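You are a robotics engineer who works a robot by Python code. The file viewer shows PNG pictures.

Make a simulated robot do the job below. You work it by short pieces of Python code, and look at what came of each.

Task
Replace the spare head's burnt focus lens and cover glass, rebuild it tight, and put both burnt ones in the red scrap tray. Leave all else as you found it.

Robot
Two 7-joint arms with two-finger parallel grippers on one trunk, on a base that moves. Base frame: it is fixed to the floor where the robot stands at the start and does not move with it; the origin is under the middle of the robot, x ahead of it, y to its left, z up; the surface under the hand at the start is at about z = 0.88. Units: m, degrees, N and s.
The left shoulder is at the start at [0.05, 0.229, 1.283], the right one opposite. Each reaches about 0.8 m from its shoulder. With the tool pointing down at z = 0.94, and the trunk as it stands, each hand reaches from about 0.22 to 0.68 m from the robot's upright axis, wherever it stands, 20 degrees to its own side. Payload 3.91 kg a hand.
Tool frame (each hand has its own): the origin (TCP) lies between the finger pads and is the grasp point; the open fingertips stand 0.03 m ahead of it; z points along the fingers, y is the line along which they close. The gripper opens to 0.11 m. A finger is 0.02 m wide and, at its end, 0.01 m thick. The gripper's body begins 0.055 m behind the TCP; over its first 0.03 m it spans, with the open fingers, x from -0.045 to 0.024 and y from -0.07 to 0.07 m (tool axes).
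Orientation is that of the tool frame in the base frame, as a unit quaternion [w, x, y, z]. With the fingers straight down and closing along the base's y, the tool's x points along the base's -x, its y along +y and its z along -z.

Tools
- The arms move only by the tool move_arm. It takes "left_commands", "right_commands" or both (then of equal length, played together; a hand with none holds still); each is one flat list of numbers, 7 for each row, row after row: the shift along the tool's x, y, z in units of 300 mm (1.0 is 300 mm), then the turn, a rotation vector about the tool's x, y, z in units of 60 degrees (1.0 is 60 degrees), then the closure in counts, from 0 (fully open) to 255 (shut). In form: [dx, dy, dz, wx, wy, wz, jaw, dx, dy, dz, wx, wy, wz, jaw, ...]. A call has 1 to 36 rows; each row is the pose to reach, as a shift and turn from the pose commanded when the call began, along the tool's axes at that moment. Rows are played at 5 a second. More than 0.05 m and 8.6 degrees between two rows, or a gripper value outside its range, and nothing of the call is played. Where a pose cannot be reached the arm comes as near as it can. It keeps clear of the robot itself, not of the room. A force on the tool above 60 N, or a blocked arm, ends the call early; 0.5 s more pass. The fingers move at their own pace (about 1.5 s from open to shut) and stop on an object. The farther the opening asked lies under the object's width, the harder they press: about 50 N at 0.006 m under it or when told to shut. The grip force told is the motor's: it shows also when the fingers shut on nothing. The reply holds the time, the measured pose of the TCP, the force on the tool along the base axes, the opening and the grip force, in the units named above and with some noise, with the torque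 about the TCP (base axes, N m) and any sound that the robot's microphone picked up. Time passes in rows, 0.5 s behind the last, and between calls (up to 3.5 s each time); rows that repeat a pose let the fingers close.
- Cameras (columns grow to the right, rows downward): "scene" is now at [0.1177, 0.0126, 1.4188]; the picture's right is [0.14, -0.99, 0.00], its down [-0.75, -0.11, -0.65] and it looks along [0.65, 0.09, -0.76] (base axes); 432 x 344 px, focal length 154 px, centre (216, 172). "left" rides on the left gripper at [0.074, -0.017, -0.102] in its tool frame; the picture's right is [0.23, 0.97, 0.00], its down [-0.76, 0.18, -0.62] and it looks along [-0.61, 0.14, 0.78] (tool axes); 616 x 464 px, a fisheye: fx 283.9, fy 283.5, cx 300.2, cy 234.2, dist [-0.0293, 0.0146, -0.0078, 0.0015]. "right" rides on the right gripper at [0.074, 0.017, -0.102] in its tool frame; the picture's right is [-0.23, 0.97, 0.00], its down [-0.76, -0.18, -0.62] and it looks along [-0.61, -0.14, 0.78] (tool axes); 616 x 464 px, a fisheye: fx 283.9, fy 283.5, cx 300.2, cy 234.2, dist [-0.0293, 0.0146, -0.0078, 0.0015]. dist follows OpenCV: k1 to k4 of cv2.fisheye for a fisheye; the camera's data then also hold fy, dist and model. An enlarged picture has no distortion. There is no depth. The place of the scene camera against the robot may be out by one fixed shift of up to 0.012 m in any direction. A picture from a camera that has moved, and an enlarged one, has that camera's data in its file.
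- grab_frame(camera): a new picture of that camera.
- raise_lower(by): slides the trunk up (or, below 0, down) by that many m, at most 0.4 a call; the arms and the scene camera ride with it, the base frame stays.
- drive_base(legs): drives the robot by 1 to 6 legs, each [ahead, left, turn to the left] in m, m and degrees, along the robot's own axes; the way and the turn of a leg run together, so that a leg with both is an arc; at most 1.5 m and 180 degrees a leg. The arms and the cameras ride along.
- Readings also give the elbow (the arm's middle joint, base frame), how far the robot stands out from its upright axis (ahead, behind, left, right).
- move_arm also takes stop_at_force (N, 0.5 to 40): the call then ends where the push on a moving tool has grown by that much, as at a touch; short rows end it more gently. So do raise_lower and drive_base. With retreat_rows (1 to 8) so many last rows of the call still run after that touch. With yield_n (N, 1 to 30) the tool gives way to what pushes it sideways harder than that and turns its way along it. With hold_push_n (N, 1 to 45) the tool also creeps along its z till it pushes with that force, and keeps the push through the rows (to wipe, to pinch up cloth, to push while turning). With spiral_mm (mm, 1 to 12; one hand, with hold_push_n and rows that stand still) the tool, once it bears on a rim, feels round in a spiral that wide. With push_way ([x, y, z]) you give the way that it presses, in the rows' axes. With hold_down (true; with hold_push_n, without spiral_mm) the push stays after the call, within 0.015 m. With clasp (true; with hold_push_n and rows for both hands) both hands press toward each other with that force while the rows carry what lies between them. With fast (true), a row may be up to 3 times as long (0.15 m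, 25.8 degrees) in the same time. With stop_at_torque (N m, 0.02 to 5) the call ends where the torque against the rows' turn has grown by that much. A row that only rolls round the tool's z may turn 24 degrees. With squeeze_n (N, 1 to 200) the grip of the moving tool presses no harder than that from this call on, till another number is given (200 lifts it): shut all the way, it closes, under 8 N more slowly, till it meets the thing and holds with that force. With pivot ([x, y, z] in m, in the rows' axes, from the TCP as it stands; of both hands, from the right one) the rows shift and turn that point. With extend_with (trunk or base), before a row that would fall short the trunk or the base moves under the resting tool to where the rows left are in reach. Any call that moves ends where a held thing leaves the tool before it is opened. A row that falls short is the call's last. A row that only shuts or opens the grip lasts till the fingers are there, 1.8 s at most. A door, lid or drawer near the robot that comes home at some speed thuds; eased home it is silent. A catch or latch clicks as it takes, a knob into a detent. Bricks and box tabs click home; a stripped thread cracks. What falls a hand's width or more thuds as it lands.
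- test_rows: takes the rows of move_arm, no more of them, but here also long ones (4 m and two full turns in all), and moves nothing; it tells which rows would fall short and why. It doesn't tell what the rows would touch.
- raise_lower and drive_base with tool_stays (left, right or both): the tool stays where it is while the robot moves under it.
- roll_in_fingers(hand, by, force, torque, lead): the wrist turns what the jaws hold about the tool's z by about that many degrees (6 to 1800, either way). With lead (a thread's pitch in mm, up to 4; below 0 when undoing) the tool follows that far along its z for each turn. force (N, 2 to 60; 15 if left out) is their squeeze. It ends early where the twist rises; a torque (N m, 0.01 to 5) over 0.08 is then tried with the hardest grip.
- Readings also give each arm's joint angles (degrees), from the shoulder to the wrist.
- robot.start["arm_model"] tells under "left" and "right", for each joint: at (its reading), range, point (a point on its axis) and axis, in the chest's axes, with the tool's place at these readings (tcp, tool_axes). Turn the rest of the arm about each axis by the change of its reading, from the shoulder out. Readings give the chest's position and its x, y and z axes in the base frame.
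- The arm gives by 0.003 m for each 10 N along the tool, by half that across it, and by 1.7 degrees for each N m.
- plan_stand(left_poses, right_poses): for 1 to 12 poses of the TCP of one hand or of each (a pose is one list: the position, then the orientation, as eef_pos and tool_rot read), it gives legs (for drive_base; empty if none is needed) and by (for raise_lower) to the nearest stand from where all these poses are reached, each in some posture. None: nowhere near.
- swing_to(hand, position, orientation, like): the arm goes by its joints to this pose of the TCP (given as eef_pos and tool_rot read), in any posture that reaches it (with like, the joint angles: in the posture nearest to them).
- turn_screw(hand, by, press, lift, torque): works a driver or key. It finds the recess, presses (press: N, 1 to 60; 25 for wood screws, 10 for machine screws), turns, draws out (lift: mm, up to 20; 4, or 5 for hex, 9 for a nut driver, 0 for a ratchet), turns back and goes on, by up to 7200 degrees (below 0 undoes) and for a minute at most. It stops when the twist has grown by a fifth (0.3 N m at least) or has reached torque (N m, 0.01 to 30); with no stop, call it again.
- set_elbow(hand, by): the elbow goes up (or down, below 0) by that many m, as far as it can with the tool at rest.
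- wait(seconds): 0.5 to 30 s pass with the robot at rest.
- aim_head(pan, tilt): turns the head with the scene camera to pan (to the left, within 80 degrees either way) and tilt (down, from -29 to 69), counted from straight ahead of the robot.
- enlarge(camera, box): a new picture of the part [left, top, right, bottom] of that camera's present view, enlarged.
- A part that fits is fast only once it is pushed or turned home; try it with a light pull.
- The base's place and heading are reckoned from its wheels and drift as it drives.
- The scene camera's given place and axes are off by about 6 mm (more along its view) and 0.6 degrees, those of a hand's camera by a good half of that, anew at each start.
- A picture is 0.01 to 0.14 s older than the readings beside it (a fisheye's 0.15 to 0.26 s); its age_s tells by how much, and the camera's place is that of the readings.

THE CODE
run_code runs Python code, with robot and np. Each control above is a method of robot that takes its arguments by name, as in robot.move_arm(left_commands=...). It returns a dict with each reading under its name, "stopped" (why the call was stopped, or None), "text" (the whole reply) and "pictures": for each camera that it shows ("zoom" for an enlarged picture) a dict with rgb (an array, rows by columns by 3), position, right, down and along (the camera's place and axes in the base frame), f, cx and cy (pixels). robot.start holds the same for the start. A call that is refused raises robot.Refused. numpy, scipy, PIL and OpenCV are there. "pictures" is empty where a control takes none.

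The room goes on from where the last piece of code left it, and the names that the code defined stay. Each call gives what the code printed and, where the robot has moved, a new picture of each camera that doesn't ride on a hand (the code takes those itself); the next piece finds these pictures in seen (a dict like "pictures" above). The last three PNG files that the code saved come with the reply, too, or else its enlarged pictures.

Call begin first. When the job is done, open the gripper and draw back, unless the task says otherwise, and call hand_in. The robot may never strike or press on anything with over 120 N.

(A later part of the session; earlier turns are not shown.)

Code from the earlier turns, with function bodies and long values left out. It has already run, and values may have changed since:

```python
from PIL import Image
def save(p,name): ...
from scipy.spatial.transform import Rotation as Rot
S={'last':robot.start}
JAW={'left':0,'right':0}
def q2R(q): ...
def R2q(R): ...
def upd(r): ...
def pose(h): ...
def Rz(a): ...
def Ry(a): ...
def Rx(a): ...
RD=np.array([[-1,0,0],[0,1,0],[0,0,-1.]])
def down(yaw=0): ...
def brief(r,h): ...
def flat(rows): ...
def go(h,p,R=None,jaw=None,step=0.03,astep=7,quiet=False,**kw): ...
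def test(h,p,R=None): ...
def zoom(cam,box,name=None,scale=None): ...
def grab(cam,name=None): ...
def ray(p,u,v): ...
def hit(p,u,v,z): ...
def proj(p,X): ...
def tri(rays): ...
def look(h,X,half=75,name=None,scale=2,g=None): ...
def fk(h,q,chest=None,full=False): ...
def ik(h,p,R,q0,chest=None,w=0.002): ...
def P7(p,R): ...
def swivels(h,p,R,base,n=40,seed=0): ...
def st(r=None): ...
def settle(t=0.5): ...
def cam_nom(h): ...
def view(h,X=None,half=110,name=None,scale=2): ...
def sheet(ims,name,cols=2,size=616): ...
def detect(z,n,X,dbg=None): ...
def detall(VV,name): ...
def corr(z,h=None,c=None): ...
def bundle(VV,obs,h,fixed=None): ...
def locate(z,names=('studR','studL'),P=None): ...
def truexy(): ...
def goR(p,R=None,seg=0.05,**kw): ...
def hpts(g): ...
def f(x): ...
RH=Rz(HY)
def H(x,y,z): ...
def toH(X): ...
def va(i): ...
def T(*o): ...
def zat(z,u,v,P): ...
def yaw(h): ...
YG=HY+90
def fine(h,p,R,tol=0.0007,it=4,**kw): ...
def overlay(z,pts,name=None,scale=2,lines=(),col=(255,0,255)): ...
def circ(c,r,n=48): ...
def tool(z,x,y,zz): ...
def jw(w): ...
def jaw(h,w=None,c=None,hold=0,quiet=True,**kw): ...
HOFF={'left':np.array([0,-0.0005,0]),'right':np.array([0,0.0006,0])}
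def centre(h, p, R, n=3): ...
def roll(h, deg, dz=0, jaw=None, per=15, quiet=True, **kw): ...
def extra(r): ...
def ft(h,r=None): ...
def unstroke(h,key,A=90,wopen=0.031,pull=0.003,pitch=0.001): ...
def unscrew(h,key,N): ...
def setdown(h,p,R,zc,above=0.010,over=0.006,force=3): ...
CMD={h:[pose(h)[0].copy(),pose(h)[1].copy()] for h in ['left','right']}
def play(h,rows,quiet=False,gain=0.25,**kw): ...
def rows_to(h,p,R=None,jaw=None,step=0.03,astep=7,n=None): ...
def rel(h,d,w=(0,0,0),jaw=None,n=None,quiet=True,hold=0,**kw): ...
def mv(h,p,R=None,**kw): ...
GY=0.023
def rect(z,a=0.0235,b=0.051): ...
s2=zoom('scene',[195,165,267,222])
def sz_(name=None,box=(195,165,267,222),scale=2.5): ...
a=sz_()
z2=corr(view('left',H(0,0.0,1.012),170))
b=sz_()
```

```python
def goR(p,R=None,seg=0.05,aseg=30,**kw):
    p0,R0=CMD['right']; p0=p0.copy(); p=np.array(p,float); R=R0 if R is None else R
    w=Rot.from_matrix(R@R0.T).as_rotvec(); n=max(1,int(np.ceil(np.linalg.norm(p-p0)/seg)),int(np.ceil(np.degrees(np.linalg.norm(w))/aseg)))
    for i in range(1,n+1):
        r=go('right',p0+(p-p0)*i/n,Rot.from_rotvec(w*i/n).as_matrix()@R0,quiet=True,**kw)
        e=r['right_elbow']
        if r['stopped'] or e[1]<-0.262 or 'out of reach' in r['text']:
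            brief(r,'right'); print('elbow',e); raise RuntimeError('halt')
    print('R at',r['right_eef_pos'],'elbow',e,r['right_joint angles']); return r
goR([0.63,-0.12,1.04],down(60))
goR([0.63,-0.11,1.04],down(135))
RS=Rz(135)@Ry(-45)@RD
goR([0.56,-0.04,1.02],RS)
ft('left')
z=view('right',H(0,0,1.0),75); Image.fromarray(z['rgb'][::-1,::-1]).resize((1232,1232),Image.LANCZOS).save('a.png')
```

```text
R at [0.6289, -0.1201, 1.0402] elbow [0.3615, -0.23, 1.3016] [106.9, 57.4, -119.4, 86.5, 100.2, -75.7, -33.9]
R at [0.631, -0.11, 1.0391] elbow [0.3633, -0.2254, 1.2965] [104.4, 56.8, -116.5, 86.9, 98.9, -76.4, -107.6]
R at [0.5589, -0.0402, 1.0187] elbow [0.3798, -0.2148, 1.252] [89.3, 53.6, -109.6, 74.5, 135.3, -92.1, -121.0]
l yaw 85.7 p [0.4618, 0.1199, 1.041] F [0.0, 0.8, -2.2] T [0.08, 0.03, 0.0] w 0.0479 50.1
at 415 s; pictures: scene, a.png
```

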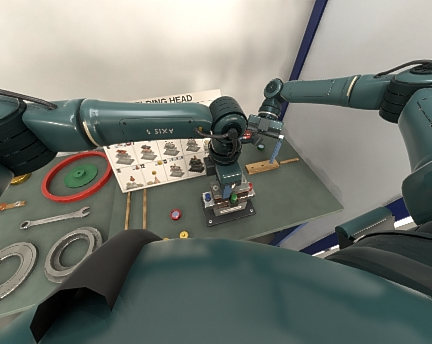

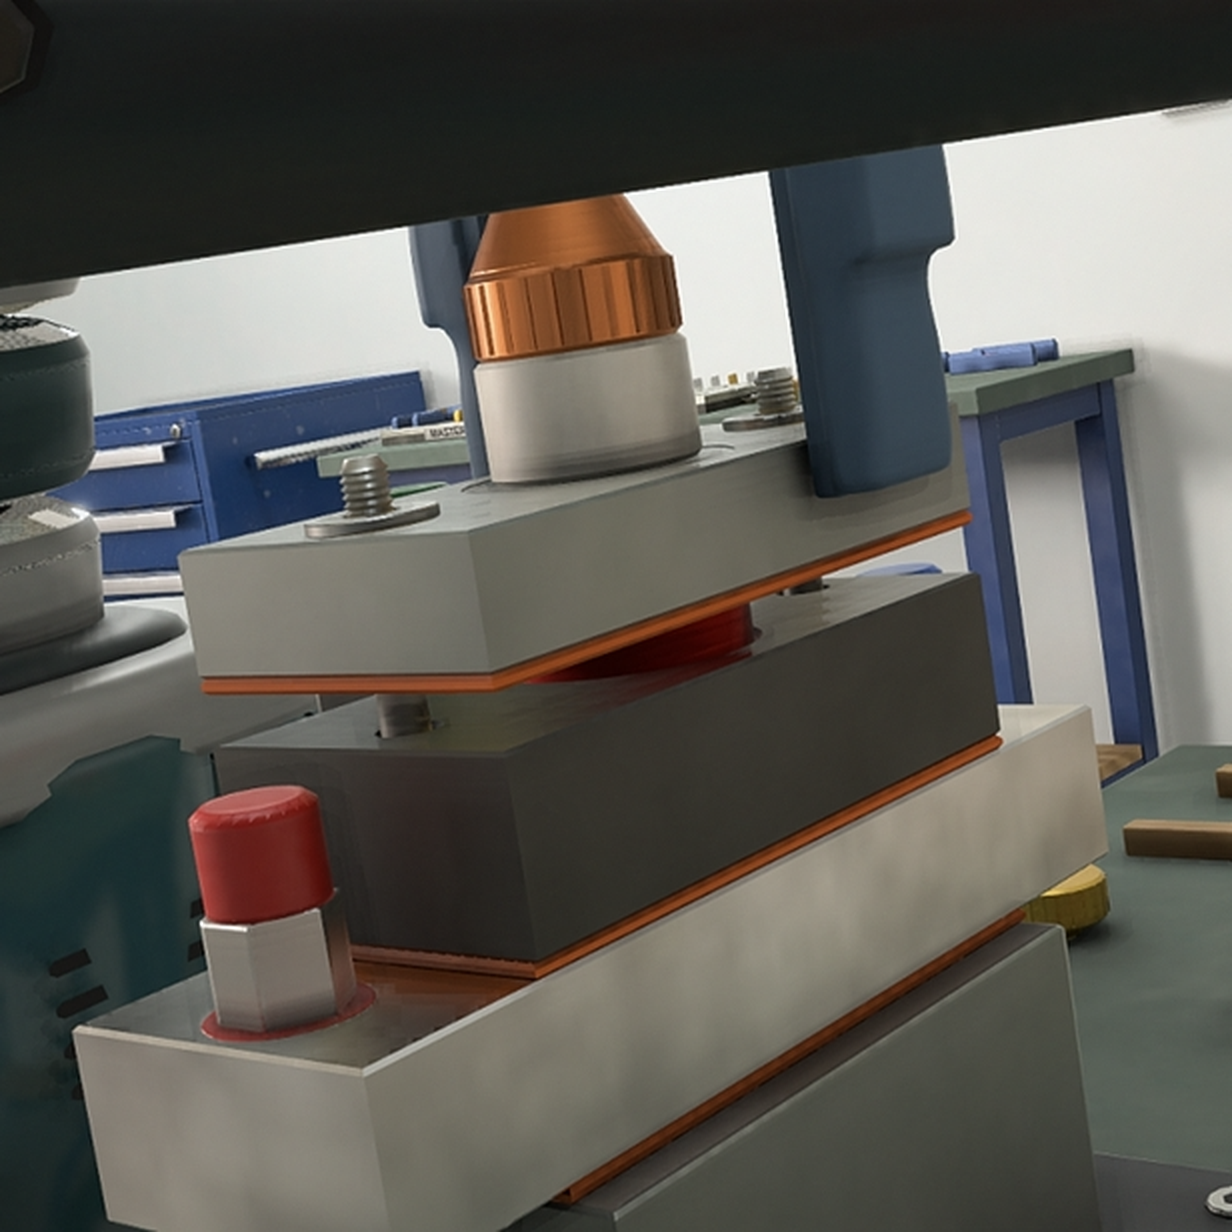

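```python
def side(name=None,X=None,half=75,size=1232):
    z=view('right',H(0,0,1.0) if X is None else X,half)
    im=Image.fromarray(z['rgb'][::-1,::-1]).resize((size,size),Image.LANCZOS)
    if name: im.save(name)
    S['side']=z
    return im
r=rel('left',[0,0,-0.008],n=8,gain=0,hold=2); ft('left')
jaw('left',0.056); rel('left',[0,0.0005,-0.0045],n=3,gain=0); ft('left')
jaw('left',c=255,hold=2); ft('left')
a=side(); 
REF_TOP=dict(z=corr(view('left',H(0,0.0,1.012),170)),side=S['side'],cmd=[CMD['left'][0].copy(),CMD['left'][1].copy()],p=pose('left'))
r=rel('left',[0,0,0.012],n=10,stop_at_force=15,gain=0,hold=2); ft('left')
b=side(); sheet([a,b],'a.png',2,900)
```

```text
l yaw 85.7 p [0.4612, 0.1206, 1.0339] F [-1.2, 0.3, -1.0] T [-0.04, 0.02, -0.02] w 0.0479 49.9 
l yaw 85.7 p [0.4619, 0.121, 1.0308] F [0.0, -0.5, 0.7] T [-0.01, -0.03, 0.0] w 0.0558 0.0 
l yaw 85.7 p [0.4619, 0.121, 1.0306] F [-0.5, 0.6, 0.3] T [-0.02, 0.0, 0.04] w 0.0478 49.8 
l yaw 85.5 p [0.4616, 0.1207, 1.0401] F [-0.2, -0.3, -3.8] T [0.07, 0.01, -0.04] w 0.0478 49.8
at 424 s; pictures: scene, a.png
```

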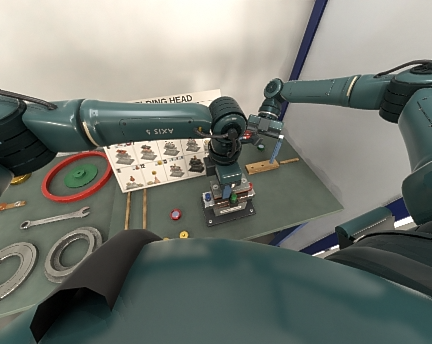

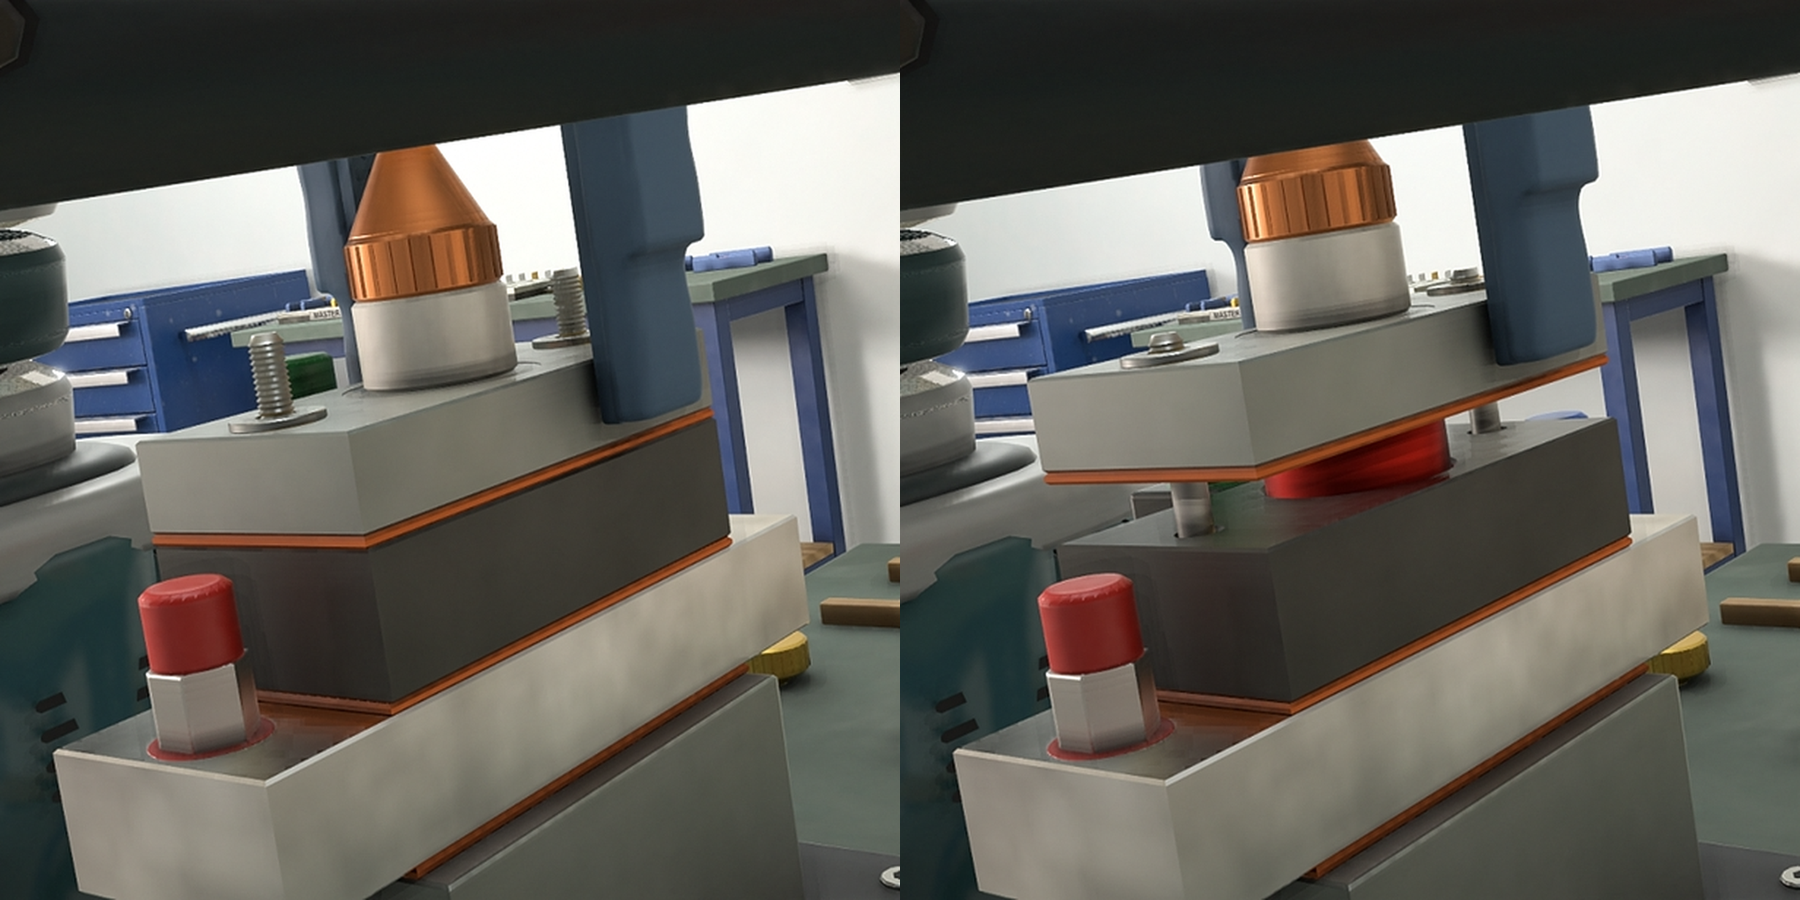

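```python
r=rel('left',[0,0,0.006],n=8,stop_at_force=15,gain=0,hold=2); ft('left')
a=side()
r=rel('left',[0,0,0.008],n=8,stop_at_force=15,gain=0,hold=2); ft('left')
b=side(); sheet([a,b],'a.png',2,900)
```

```text
l yaw 85.8 p [0.4607, 0.1216, 1.0464] F [-1.4, 0.7, -2.6] T [0.07, -0.04, -0.03] w 0.0478 49.8 
l yaw 85.8 p [0.4608, 0.1207, 1.054] F [0.1, -1.1, -2.5] T [0.0, 0.01, 0.03] w 0.0478 49.8
at 429 s; pictures: scene, a.png
```

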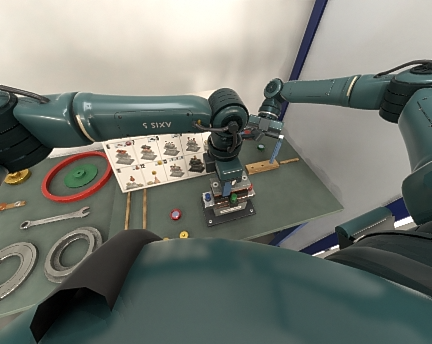

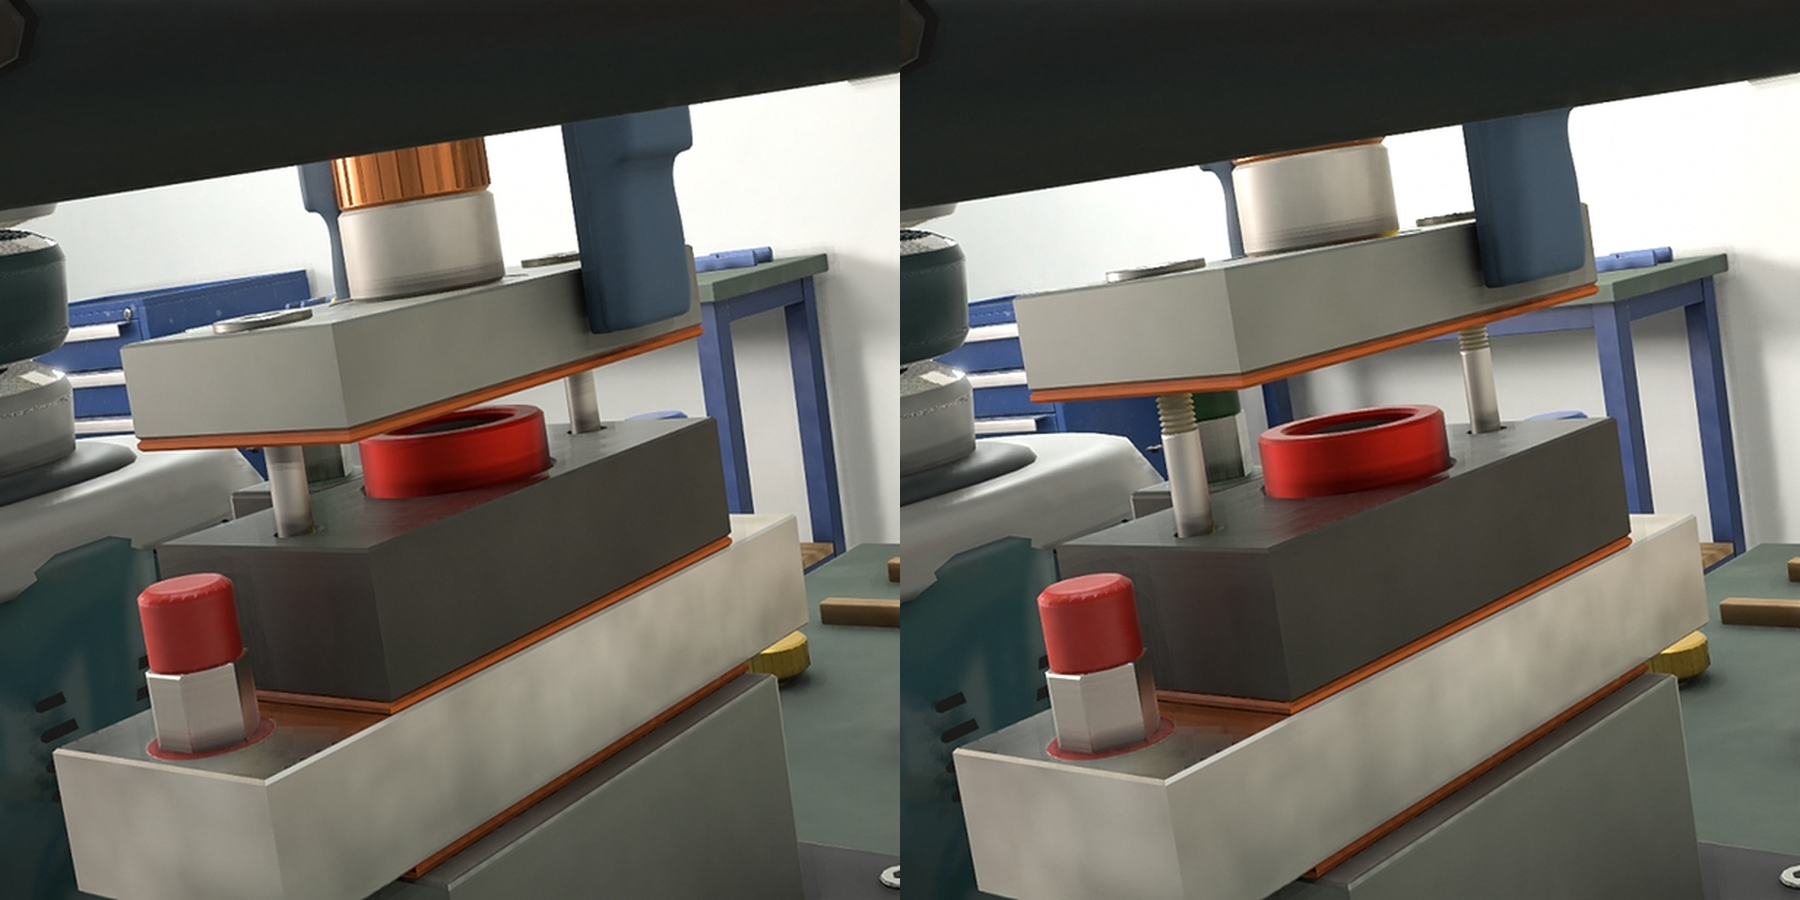

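```python
r=rel('left',[0,0,0.005],n=6,stop_at_force=15,gain=0,hold=2); ft('left')
a=side(); REF_TOP['hi']=dict(z=corr(view('left',H(0,0.0,1.04),170)),side=S['side'],sc=sz_(),p=pose('left'),cmd=CMD['left'][0].copy())
r=rel('left',[0,0,0.010],n=10,stop_at_force=15,gain=0,hold=2); ft('left')
b=side(); c=corr(view('left',H(0,0.0,1.05),170)); d=sz_(box=(195,155,267,212))
sheet([a,b,c,d],'a.png',2,800)
```

```text
l yaw 85.8 p [0.4608, 0.1219, 1.0604] F [0.0, -0.7, -3.3] T [0.1, 0.0, 0.0] w 0.0478 50.0 
l yaw 85.8 p [0.4619, 0.1219, 1.0698] F [-0.5, 0.1, -2.4] T [0.04, 0.02, 0.02] w 0.0478 50.1
at 436 s; pictures: scene, a.png
```

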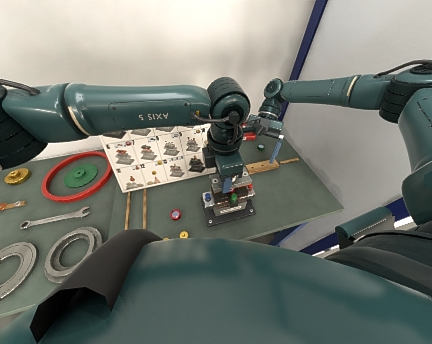

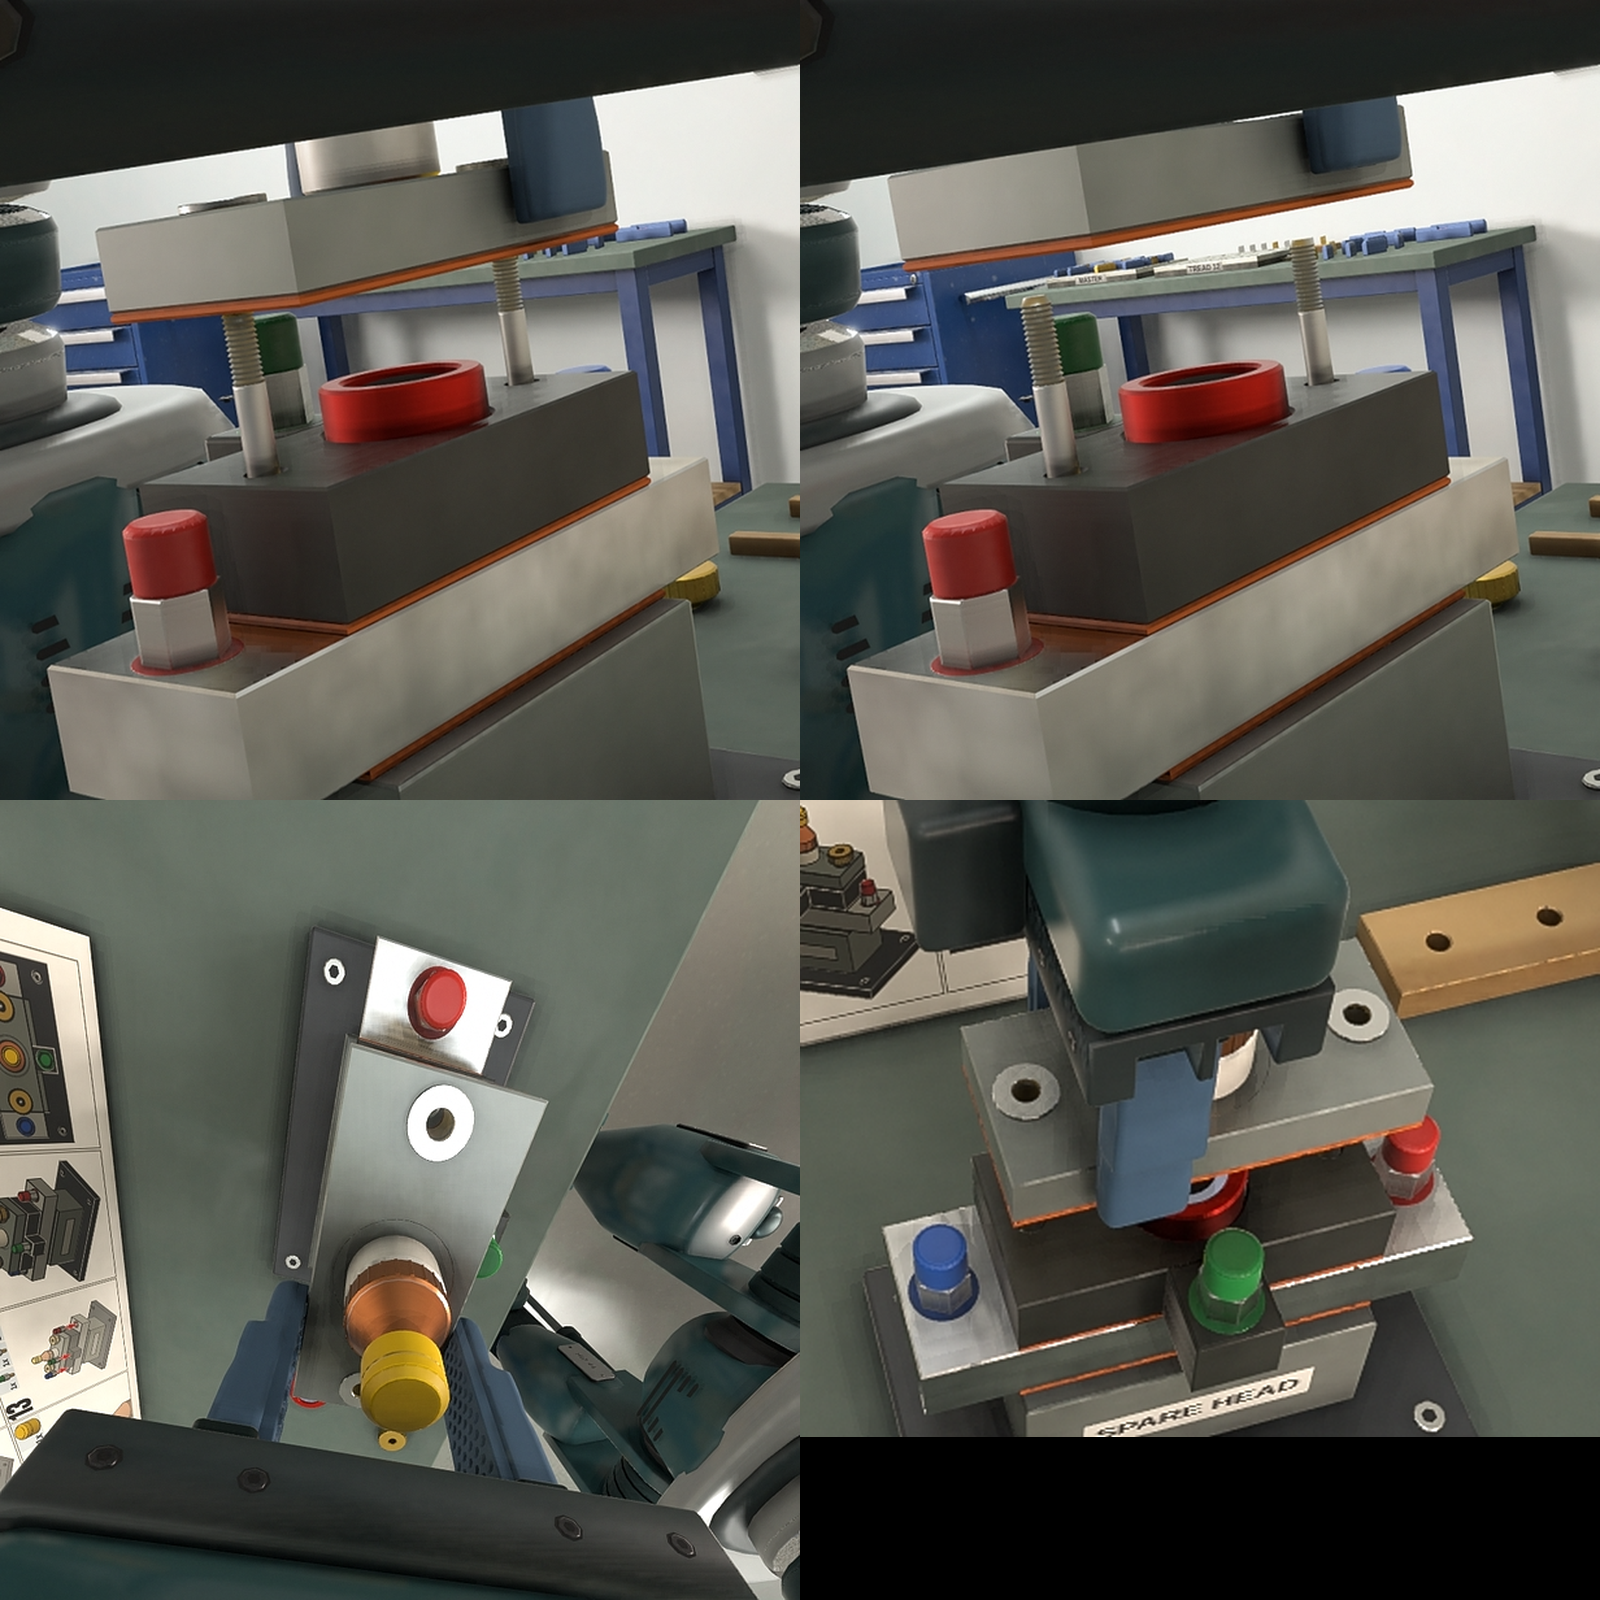

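```python
def smooth(h,p,R=None,vmax=0.012,amax=4,**kw):
    p0,R0=CMD[h]; R=R0 if R is None else R
    d=R0.T@(np.array(p)-p0); w=Rot.from_matrix(R0.T@R).as_rotvec(degrees=True)
    n=int(min(36,max(3,np.ceil(1.57*np.linalg.norm(d)/vmax),np.ceil(1.57*np.linalg.norm(w)/amax))))
    rows=[list(d*s/0.3)+list(w*s/60)+[JAW[h]] for s in (1-np.cos(np.pi*np.arange(1,n+1)/n))/2]
    r=play(h,rows,True,**kw)
    if r['stopped'] or 'out of reach' in r['text']: brief(r,h)
    return r
RT=CMD['left'][1].copy()
smooth('left',CMD['left'][0]+[0,0,0.015])
smooth('left',[0.48,0.28,1.085],RT,vmax=0.015)
smooth('left',[0.50,0.43,1.0],RT,vmax=0.015); ft('left'); st()
z=corr(view('left',np.array([0.5,0.40,0.93]),200))
overlay(z,[np.r_[z['tp'][:2],0.888]],'a.png',lines=[[np.r_[z['tp'][:2],0.888]+RH@np.array([a,b-GY,0]) for a,b in [(-.024,-.052),(.024,-.052),(.024,.052),(-.024,.052),(-.024,-.052)]]])
```

```text
left t 437.3 p [0.4612, 0.1209, 1.0866] z [ 0.003 -0.    -1.   ] y [-0.997  0.073 -0.003] F [0.5, 0.7, 0.5] T [-0.01, 0.01, -0.01] w 0.0 gf 26.8 stop stopped in row 3 (left hand): the held thing left the tool; the commanded pose is now the measured one
   >> left joints allow a turn about the tool's z of: [170.0, -170.0] | stopped in row 3 (left hand): the held thing left the tool; the commanded pose is now the measured one
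l yaw 85.2 p [0.5007, 0.4306, 0.9989] F [-0.2, -0.3, -0.2] T [-0.02, 0.02, -0.03] w 0.0 26.5 
base [0.1269, 0.2505, 0.4] chest [0.1295, 0.25, 1.2552] out [0.571, 0.295, 0.516, 0.533] stop None
  left [0.5007, 0.4306, 0.9989] elb [0.3898, 0.7033, 1.2472] [88.7, 49.6, -102.0, 121.2, -97.3, 79.5, -22.9]
  right [0.5589, -0.0401, 1.0191] elb [0.3798, -0.2171, 1.2492] [90.0, 53.8, -109.4, 74.9, 135.4, -92.5, -120.4]
at 446 s; pictures: scene, a.png
```

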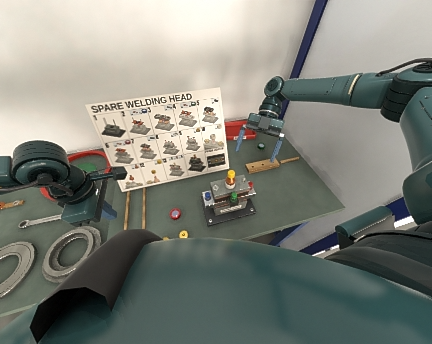

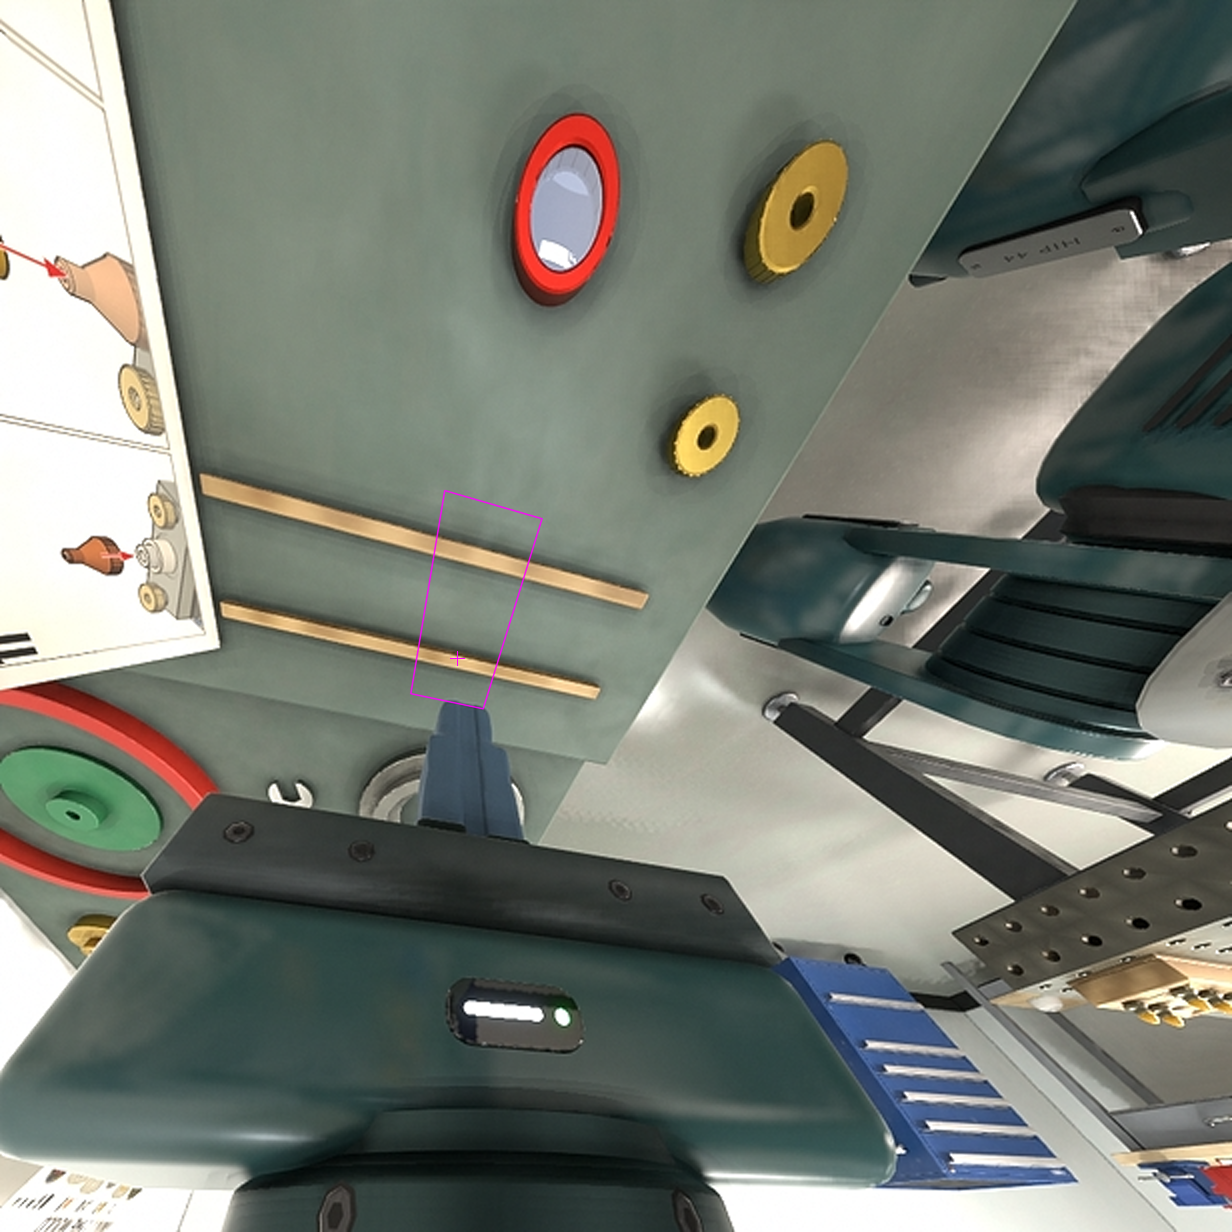

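```python
side('a.png'); sz_('b.png'); zoom('scene',[150,150,300,260],'c.png',2.5)
```

```text
at 446 s; pictures: scene, a.png, b.png, c.png
```

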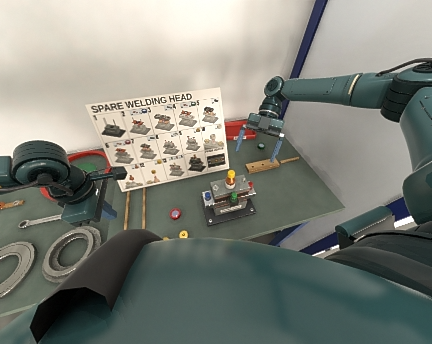

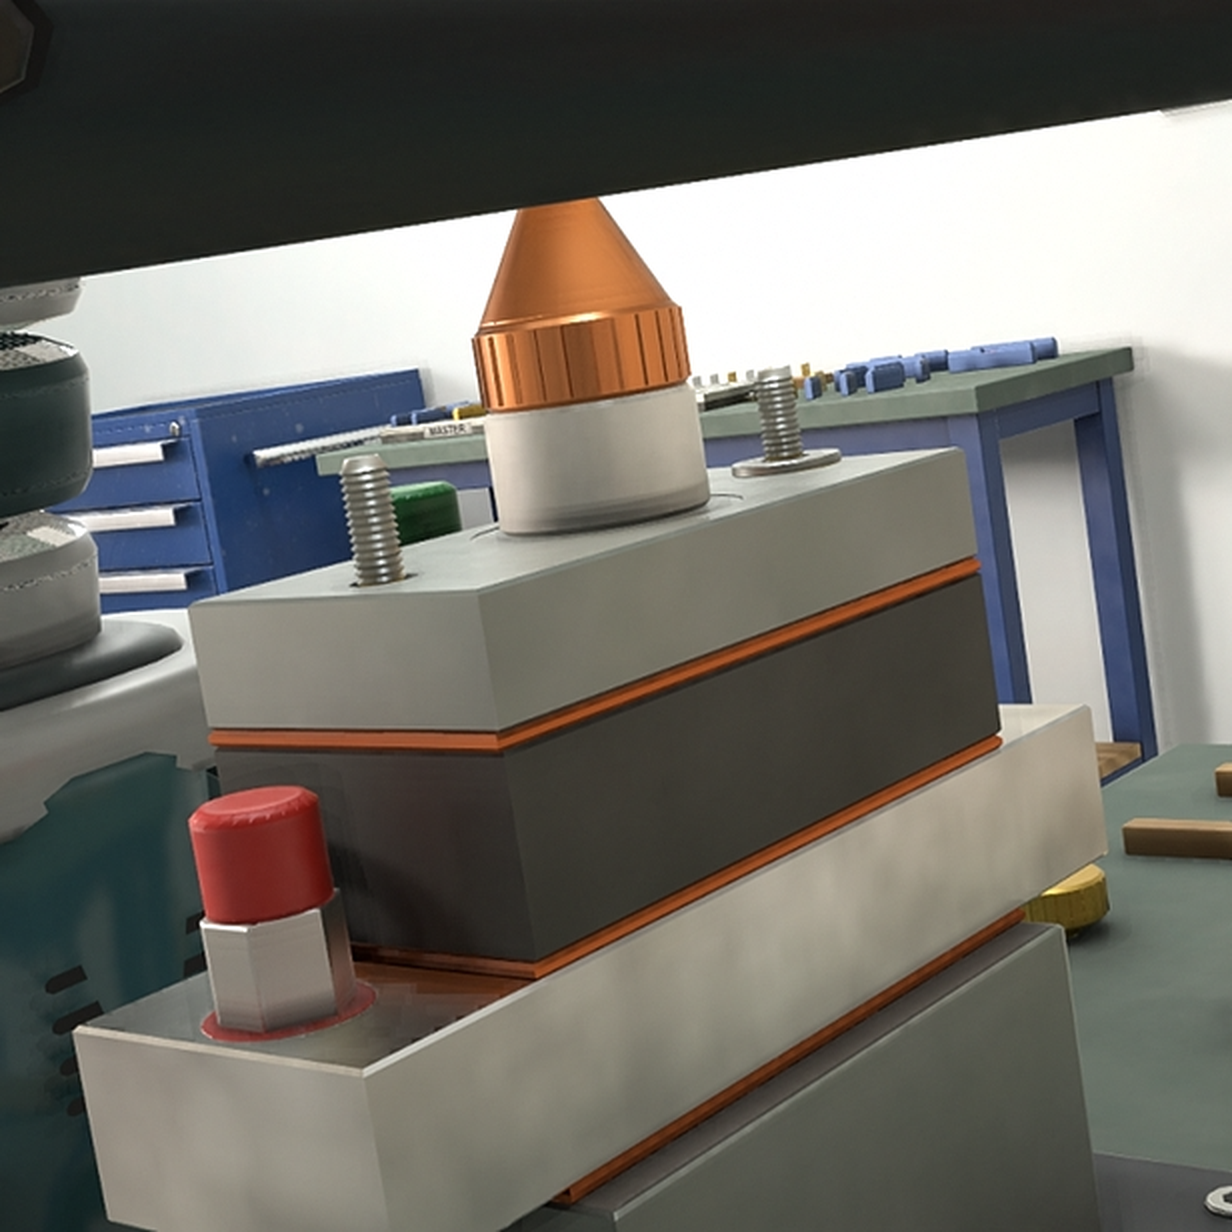

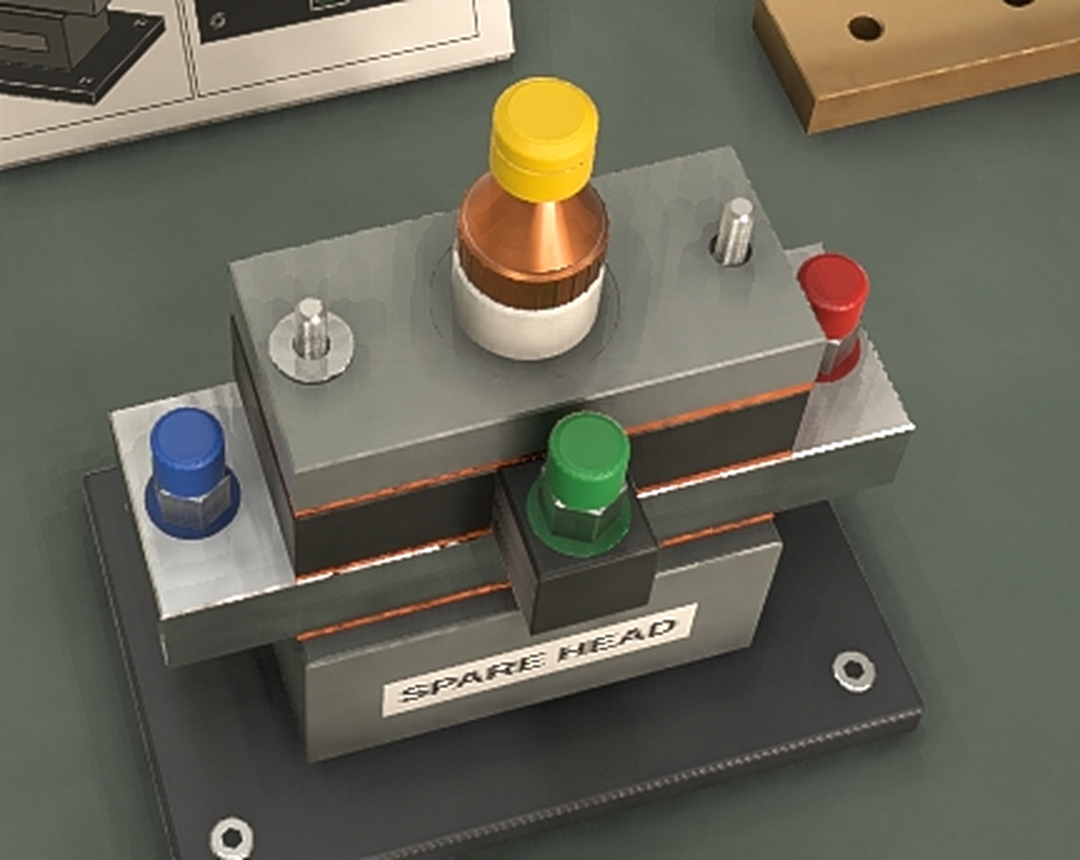

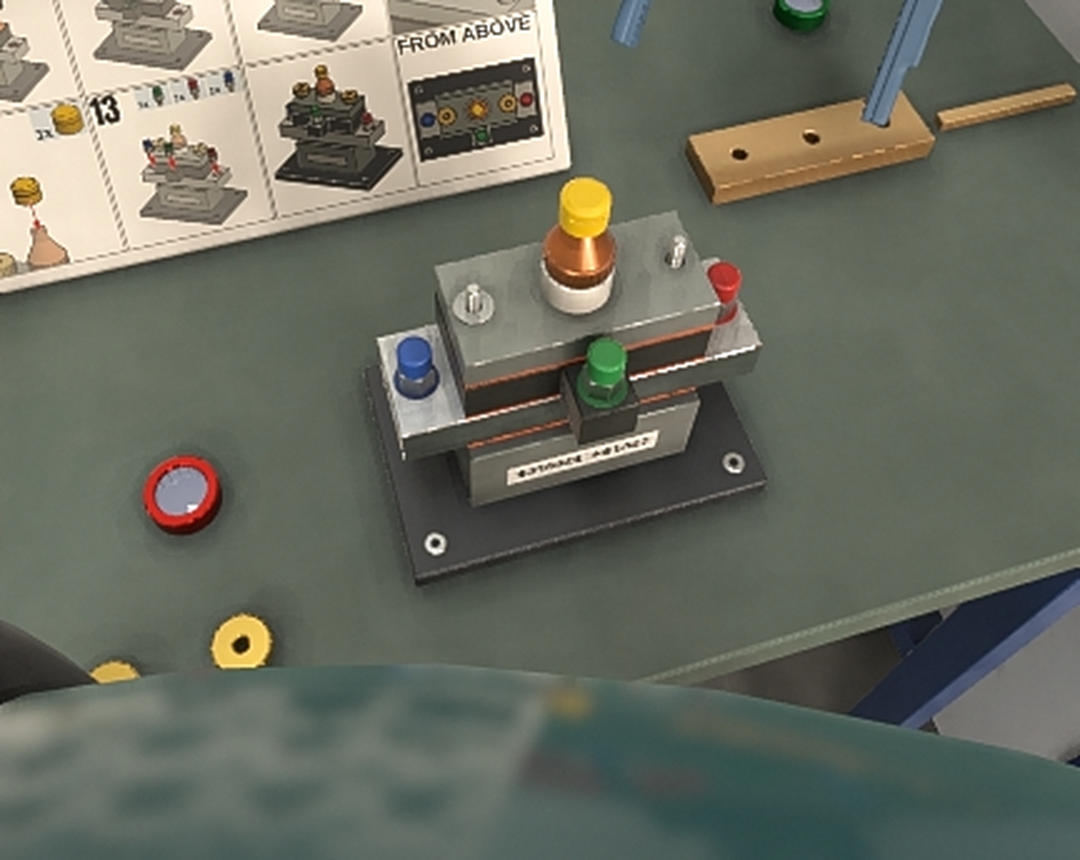

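```python
_play=play
def play(h,rows,quiet=False,gain=0.25,**kw):
    r=_play(h,rows,quiet,gain,**kw)
    if r['stopped'] and ('left the tool' in r['stopped'] or 'stop_at_force' not in kw and 'stop_at_torque' not in kw and 'hold_push_n' not in kw):
        brief(r,h); raise RuntimeError('stopped')
    return r
g=grab('right'); Image.fromarray(g['rgb'][::-1,::-1]).resize((1232,928),Image.LANCZOS).save('a.png')
z=view('right',np.array([0.50,0.04,0.89]),150); Image.fromarray(z['rgb'][::-1,::-1]).resize((1232,1232),Image.LANCZOS).save('b.png')
```

```text
at 447 s; pictures: scene, a.png, b.png
```

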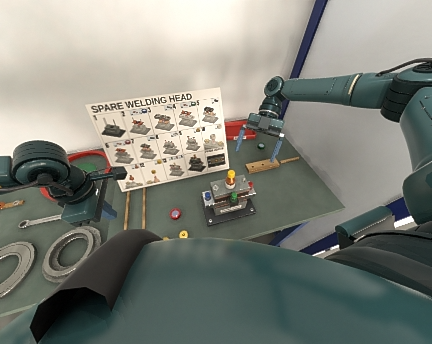

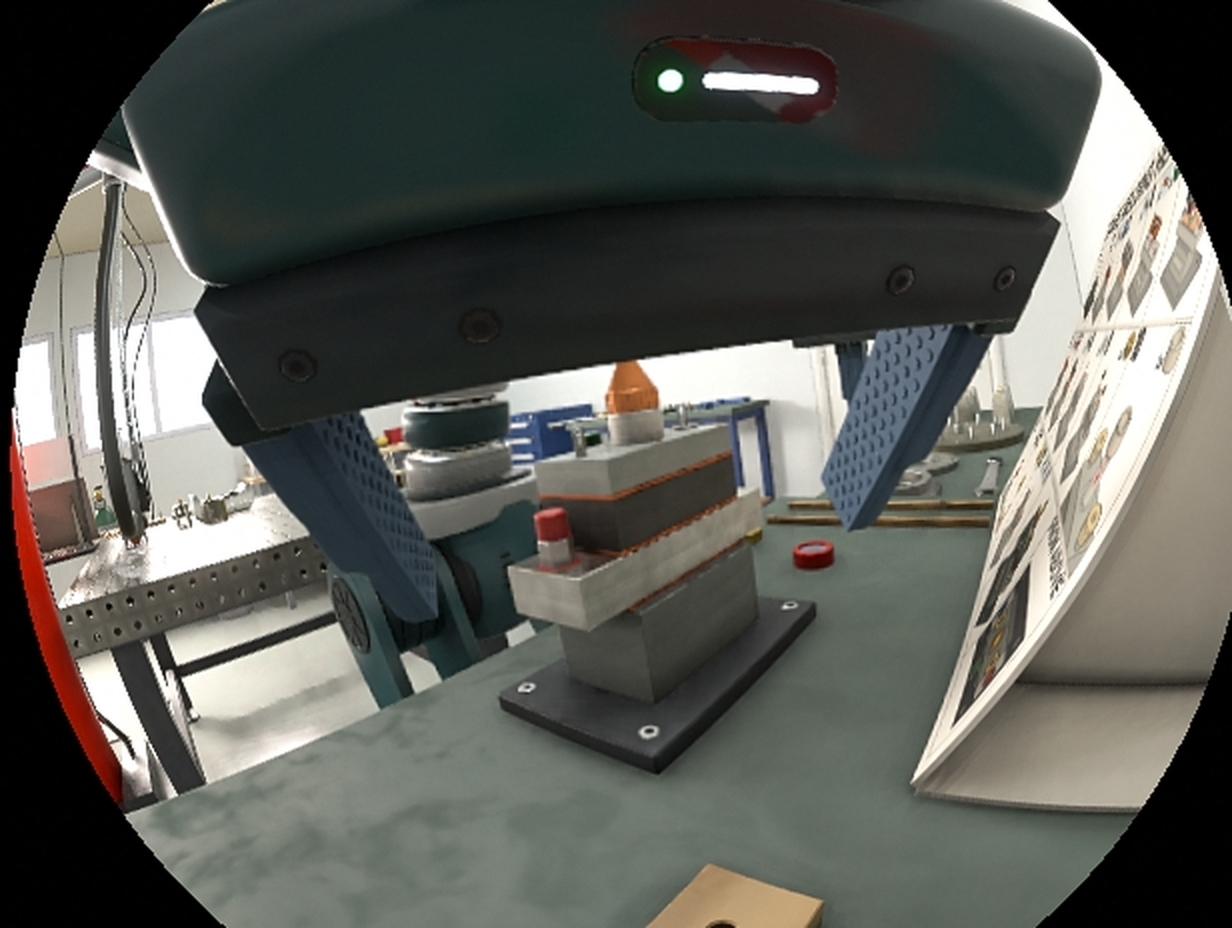

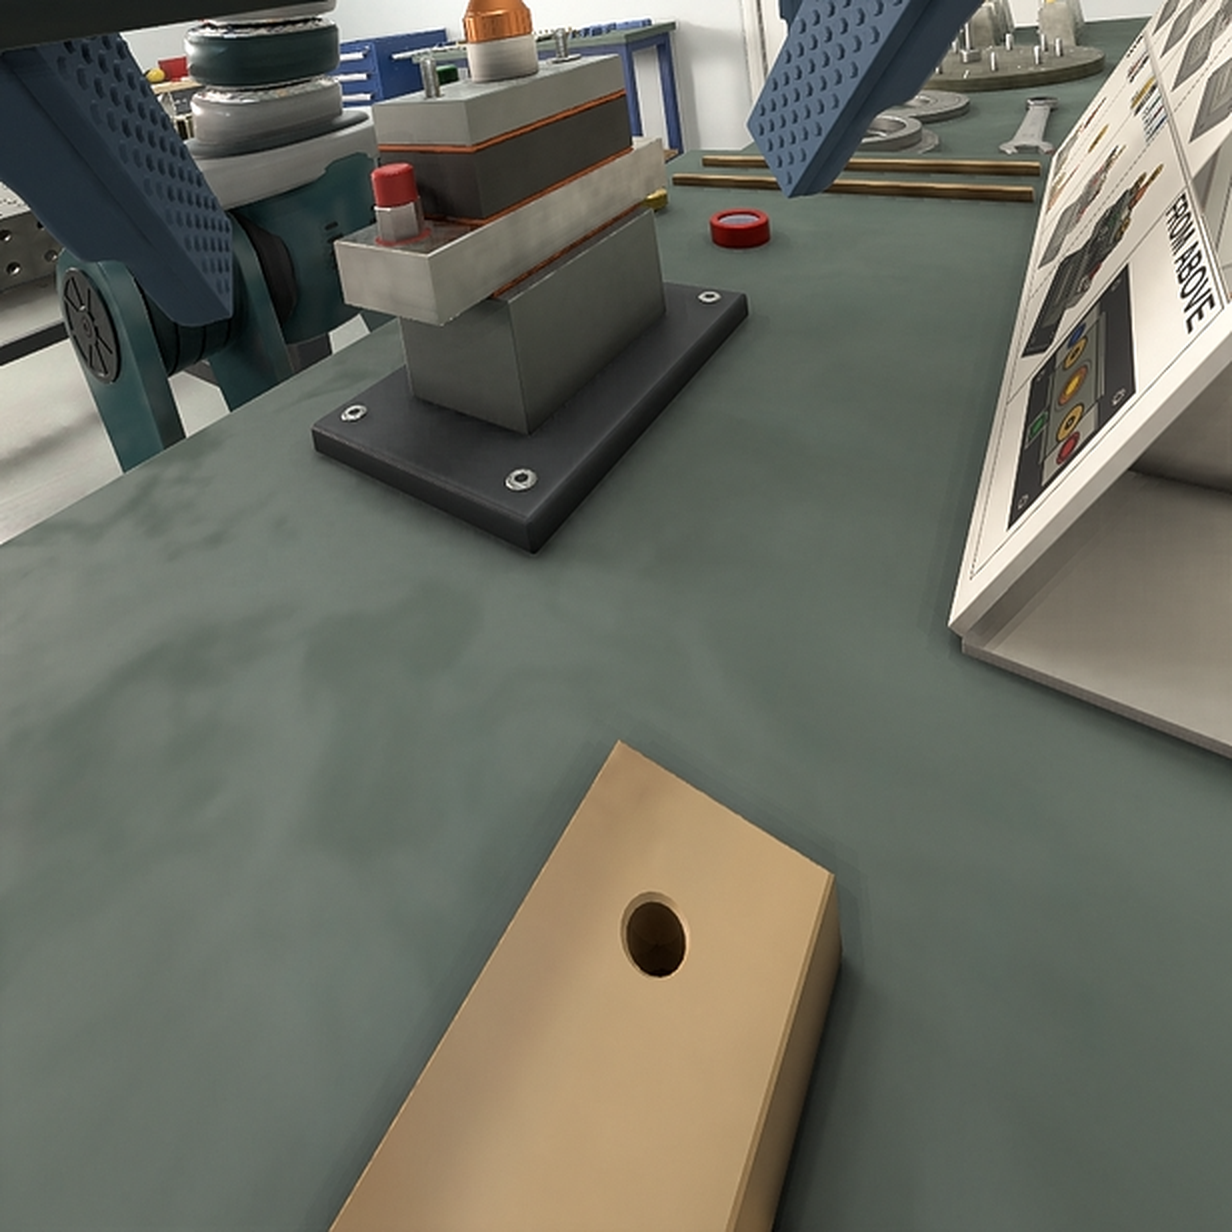

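```python
jaw('left',0.06)
mv('left',[0.46,0.28,1.125],down(YG))
mv('left',H(0,0.01,1.125),down(YG))
z=corr(view('left',H(0,-0.055,0.97),70,'a.png'))
z2=view('left',H(0,0,0.9),230,'b.png')
```

```text
at 452 s; pictures: scene, a.png, b.png
```

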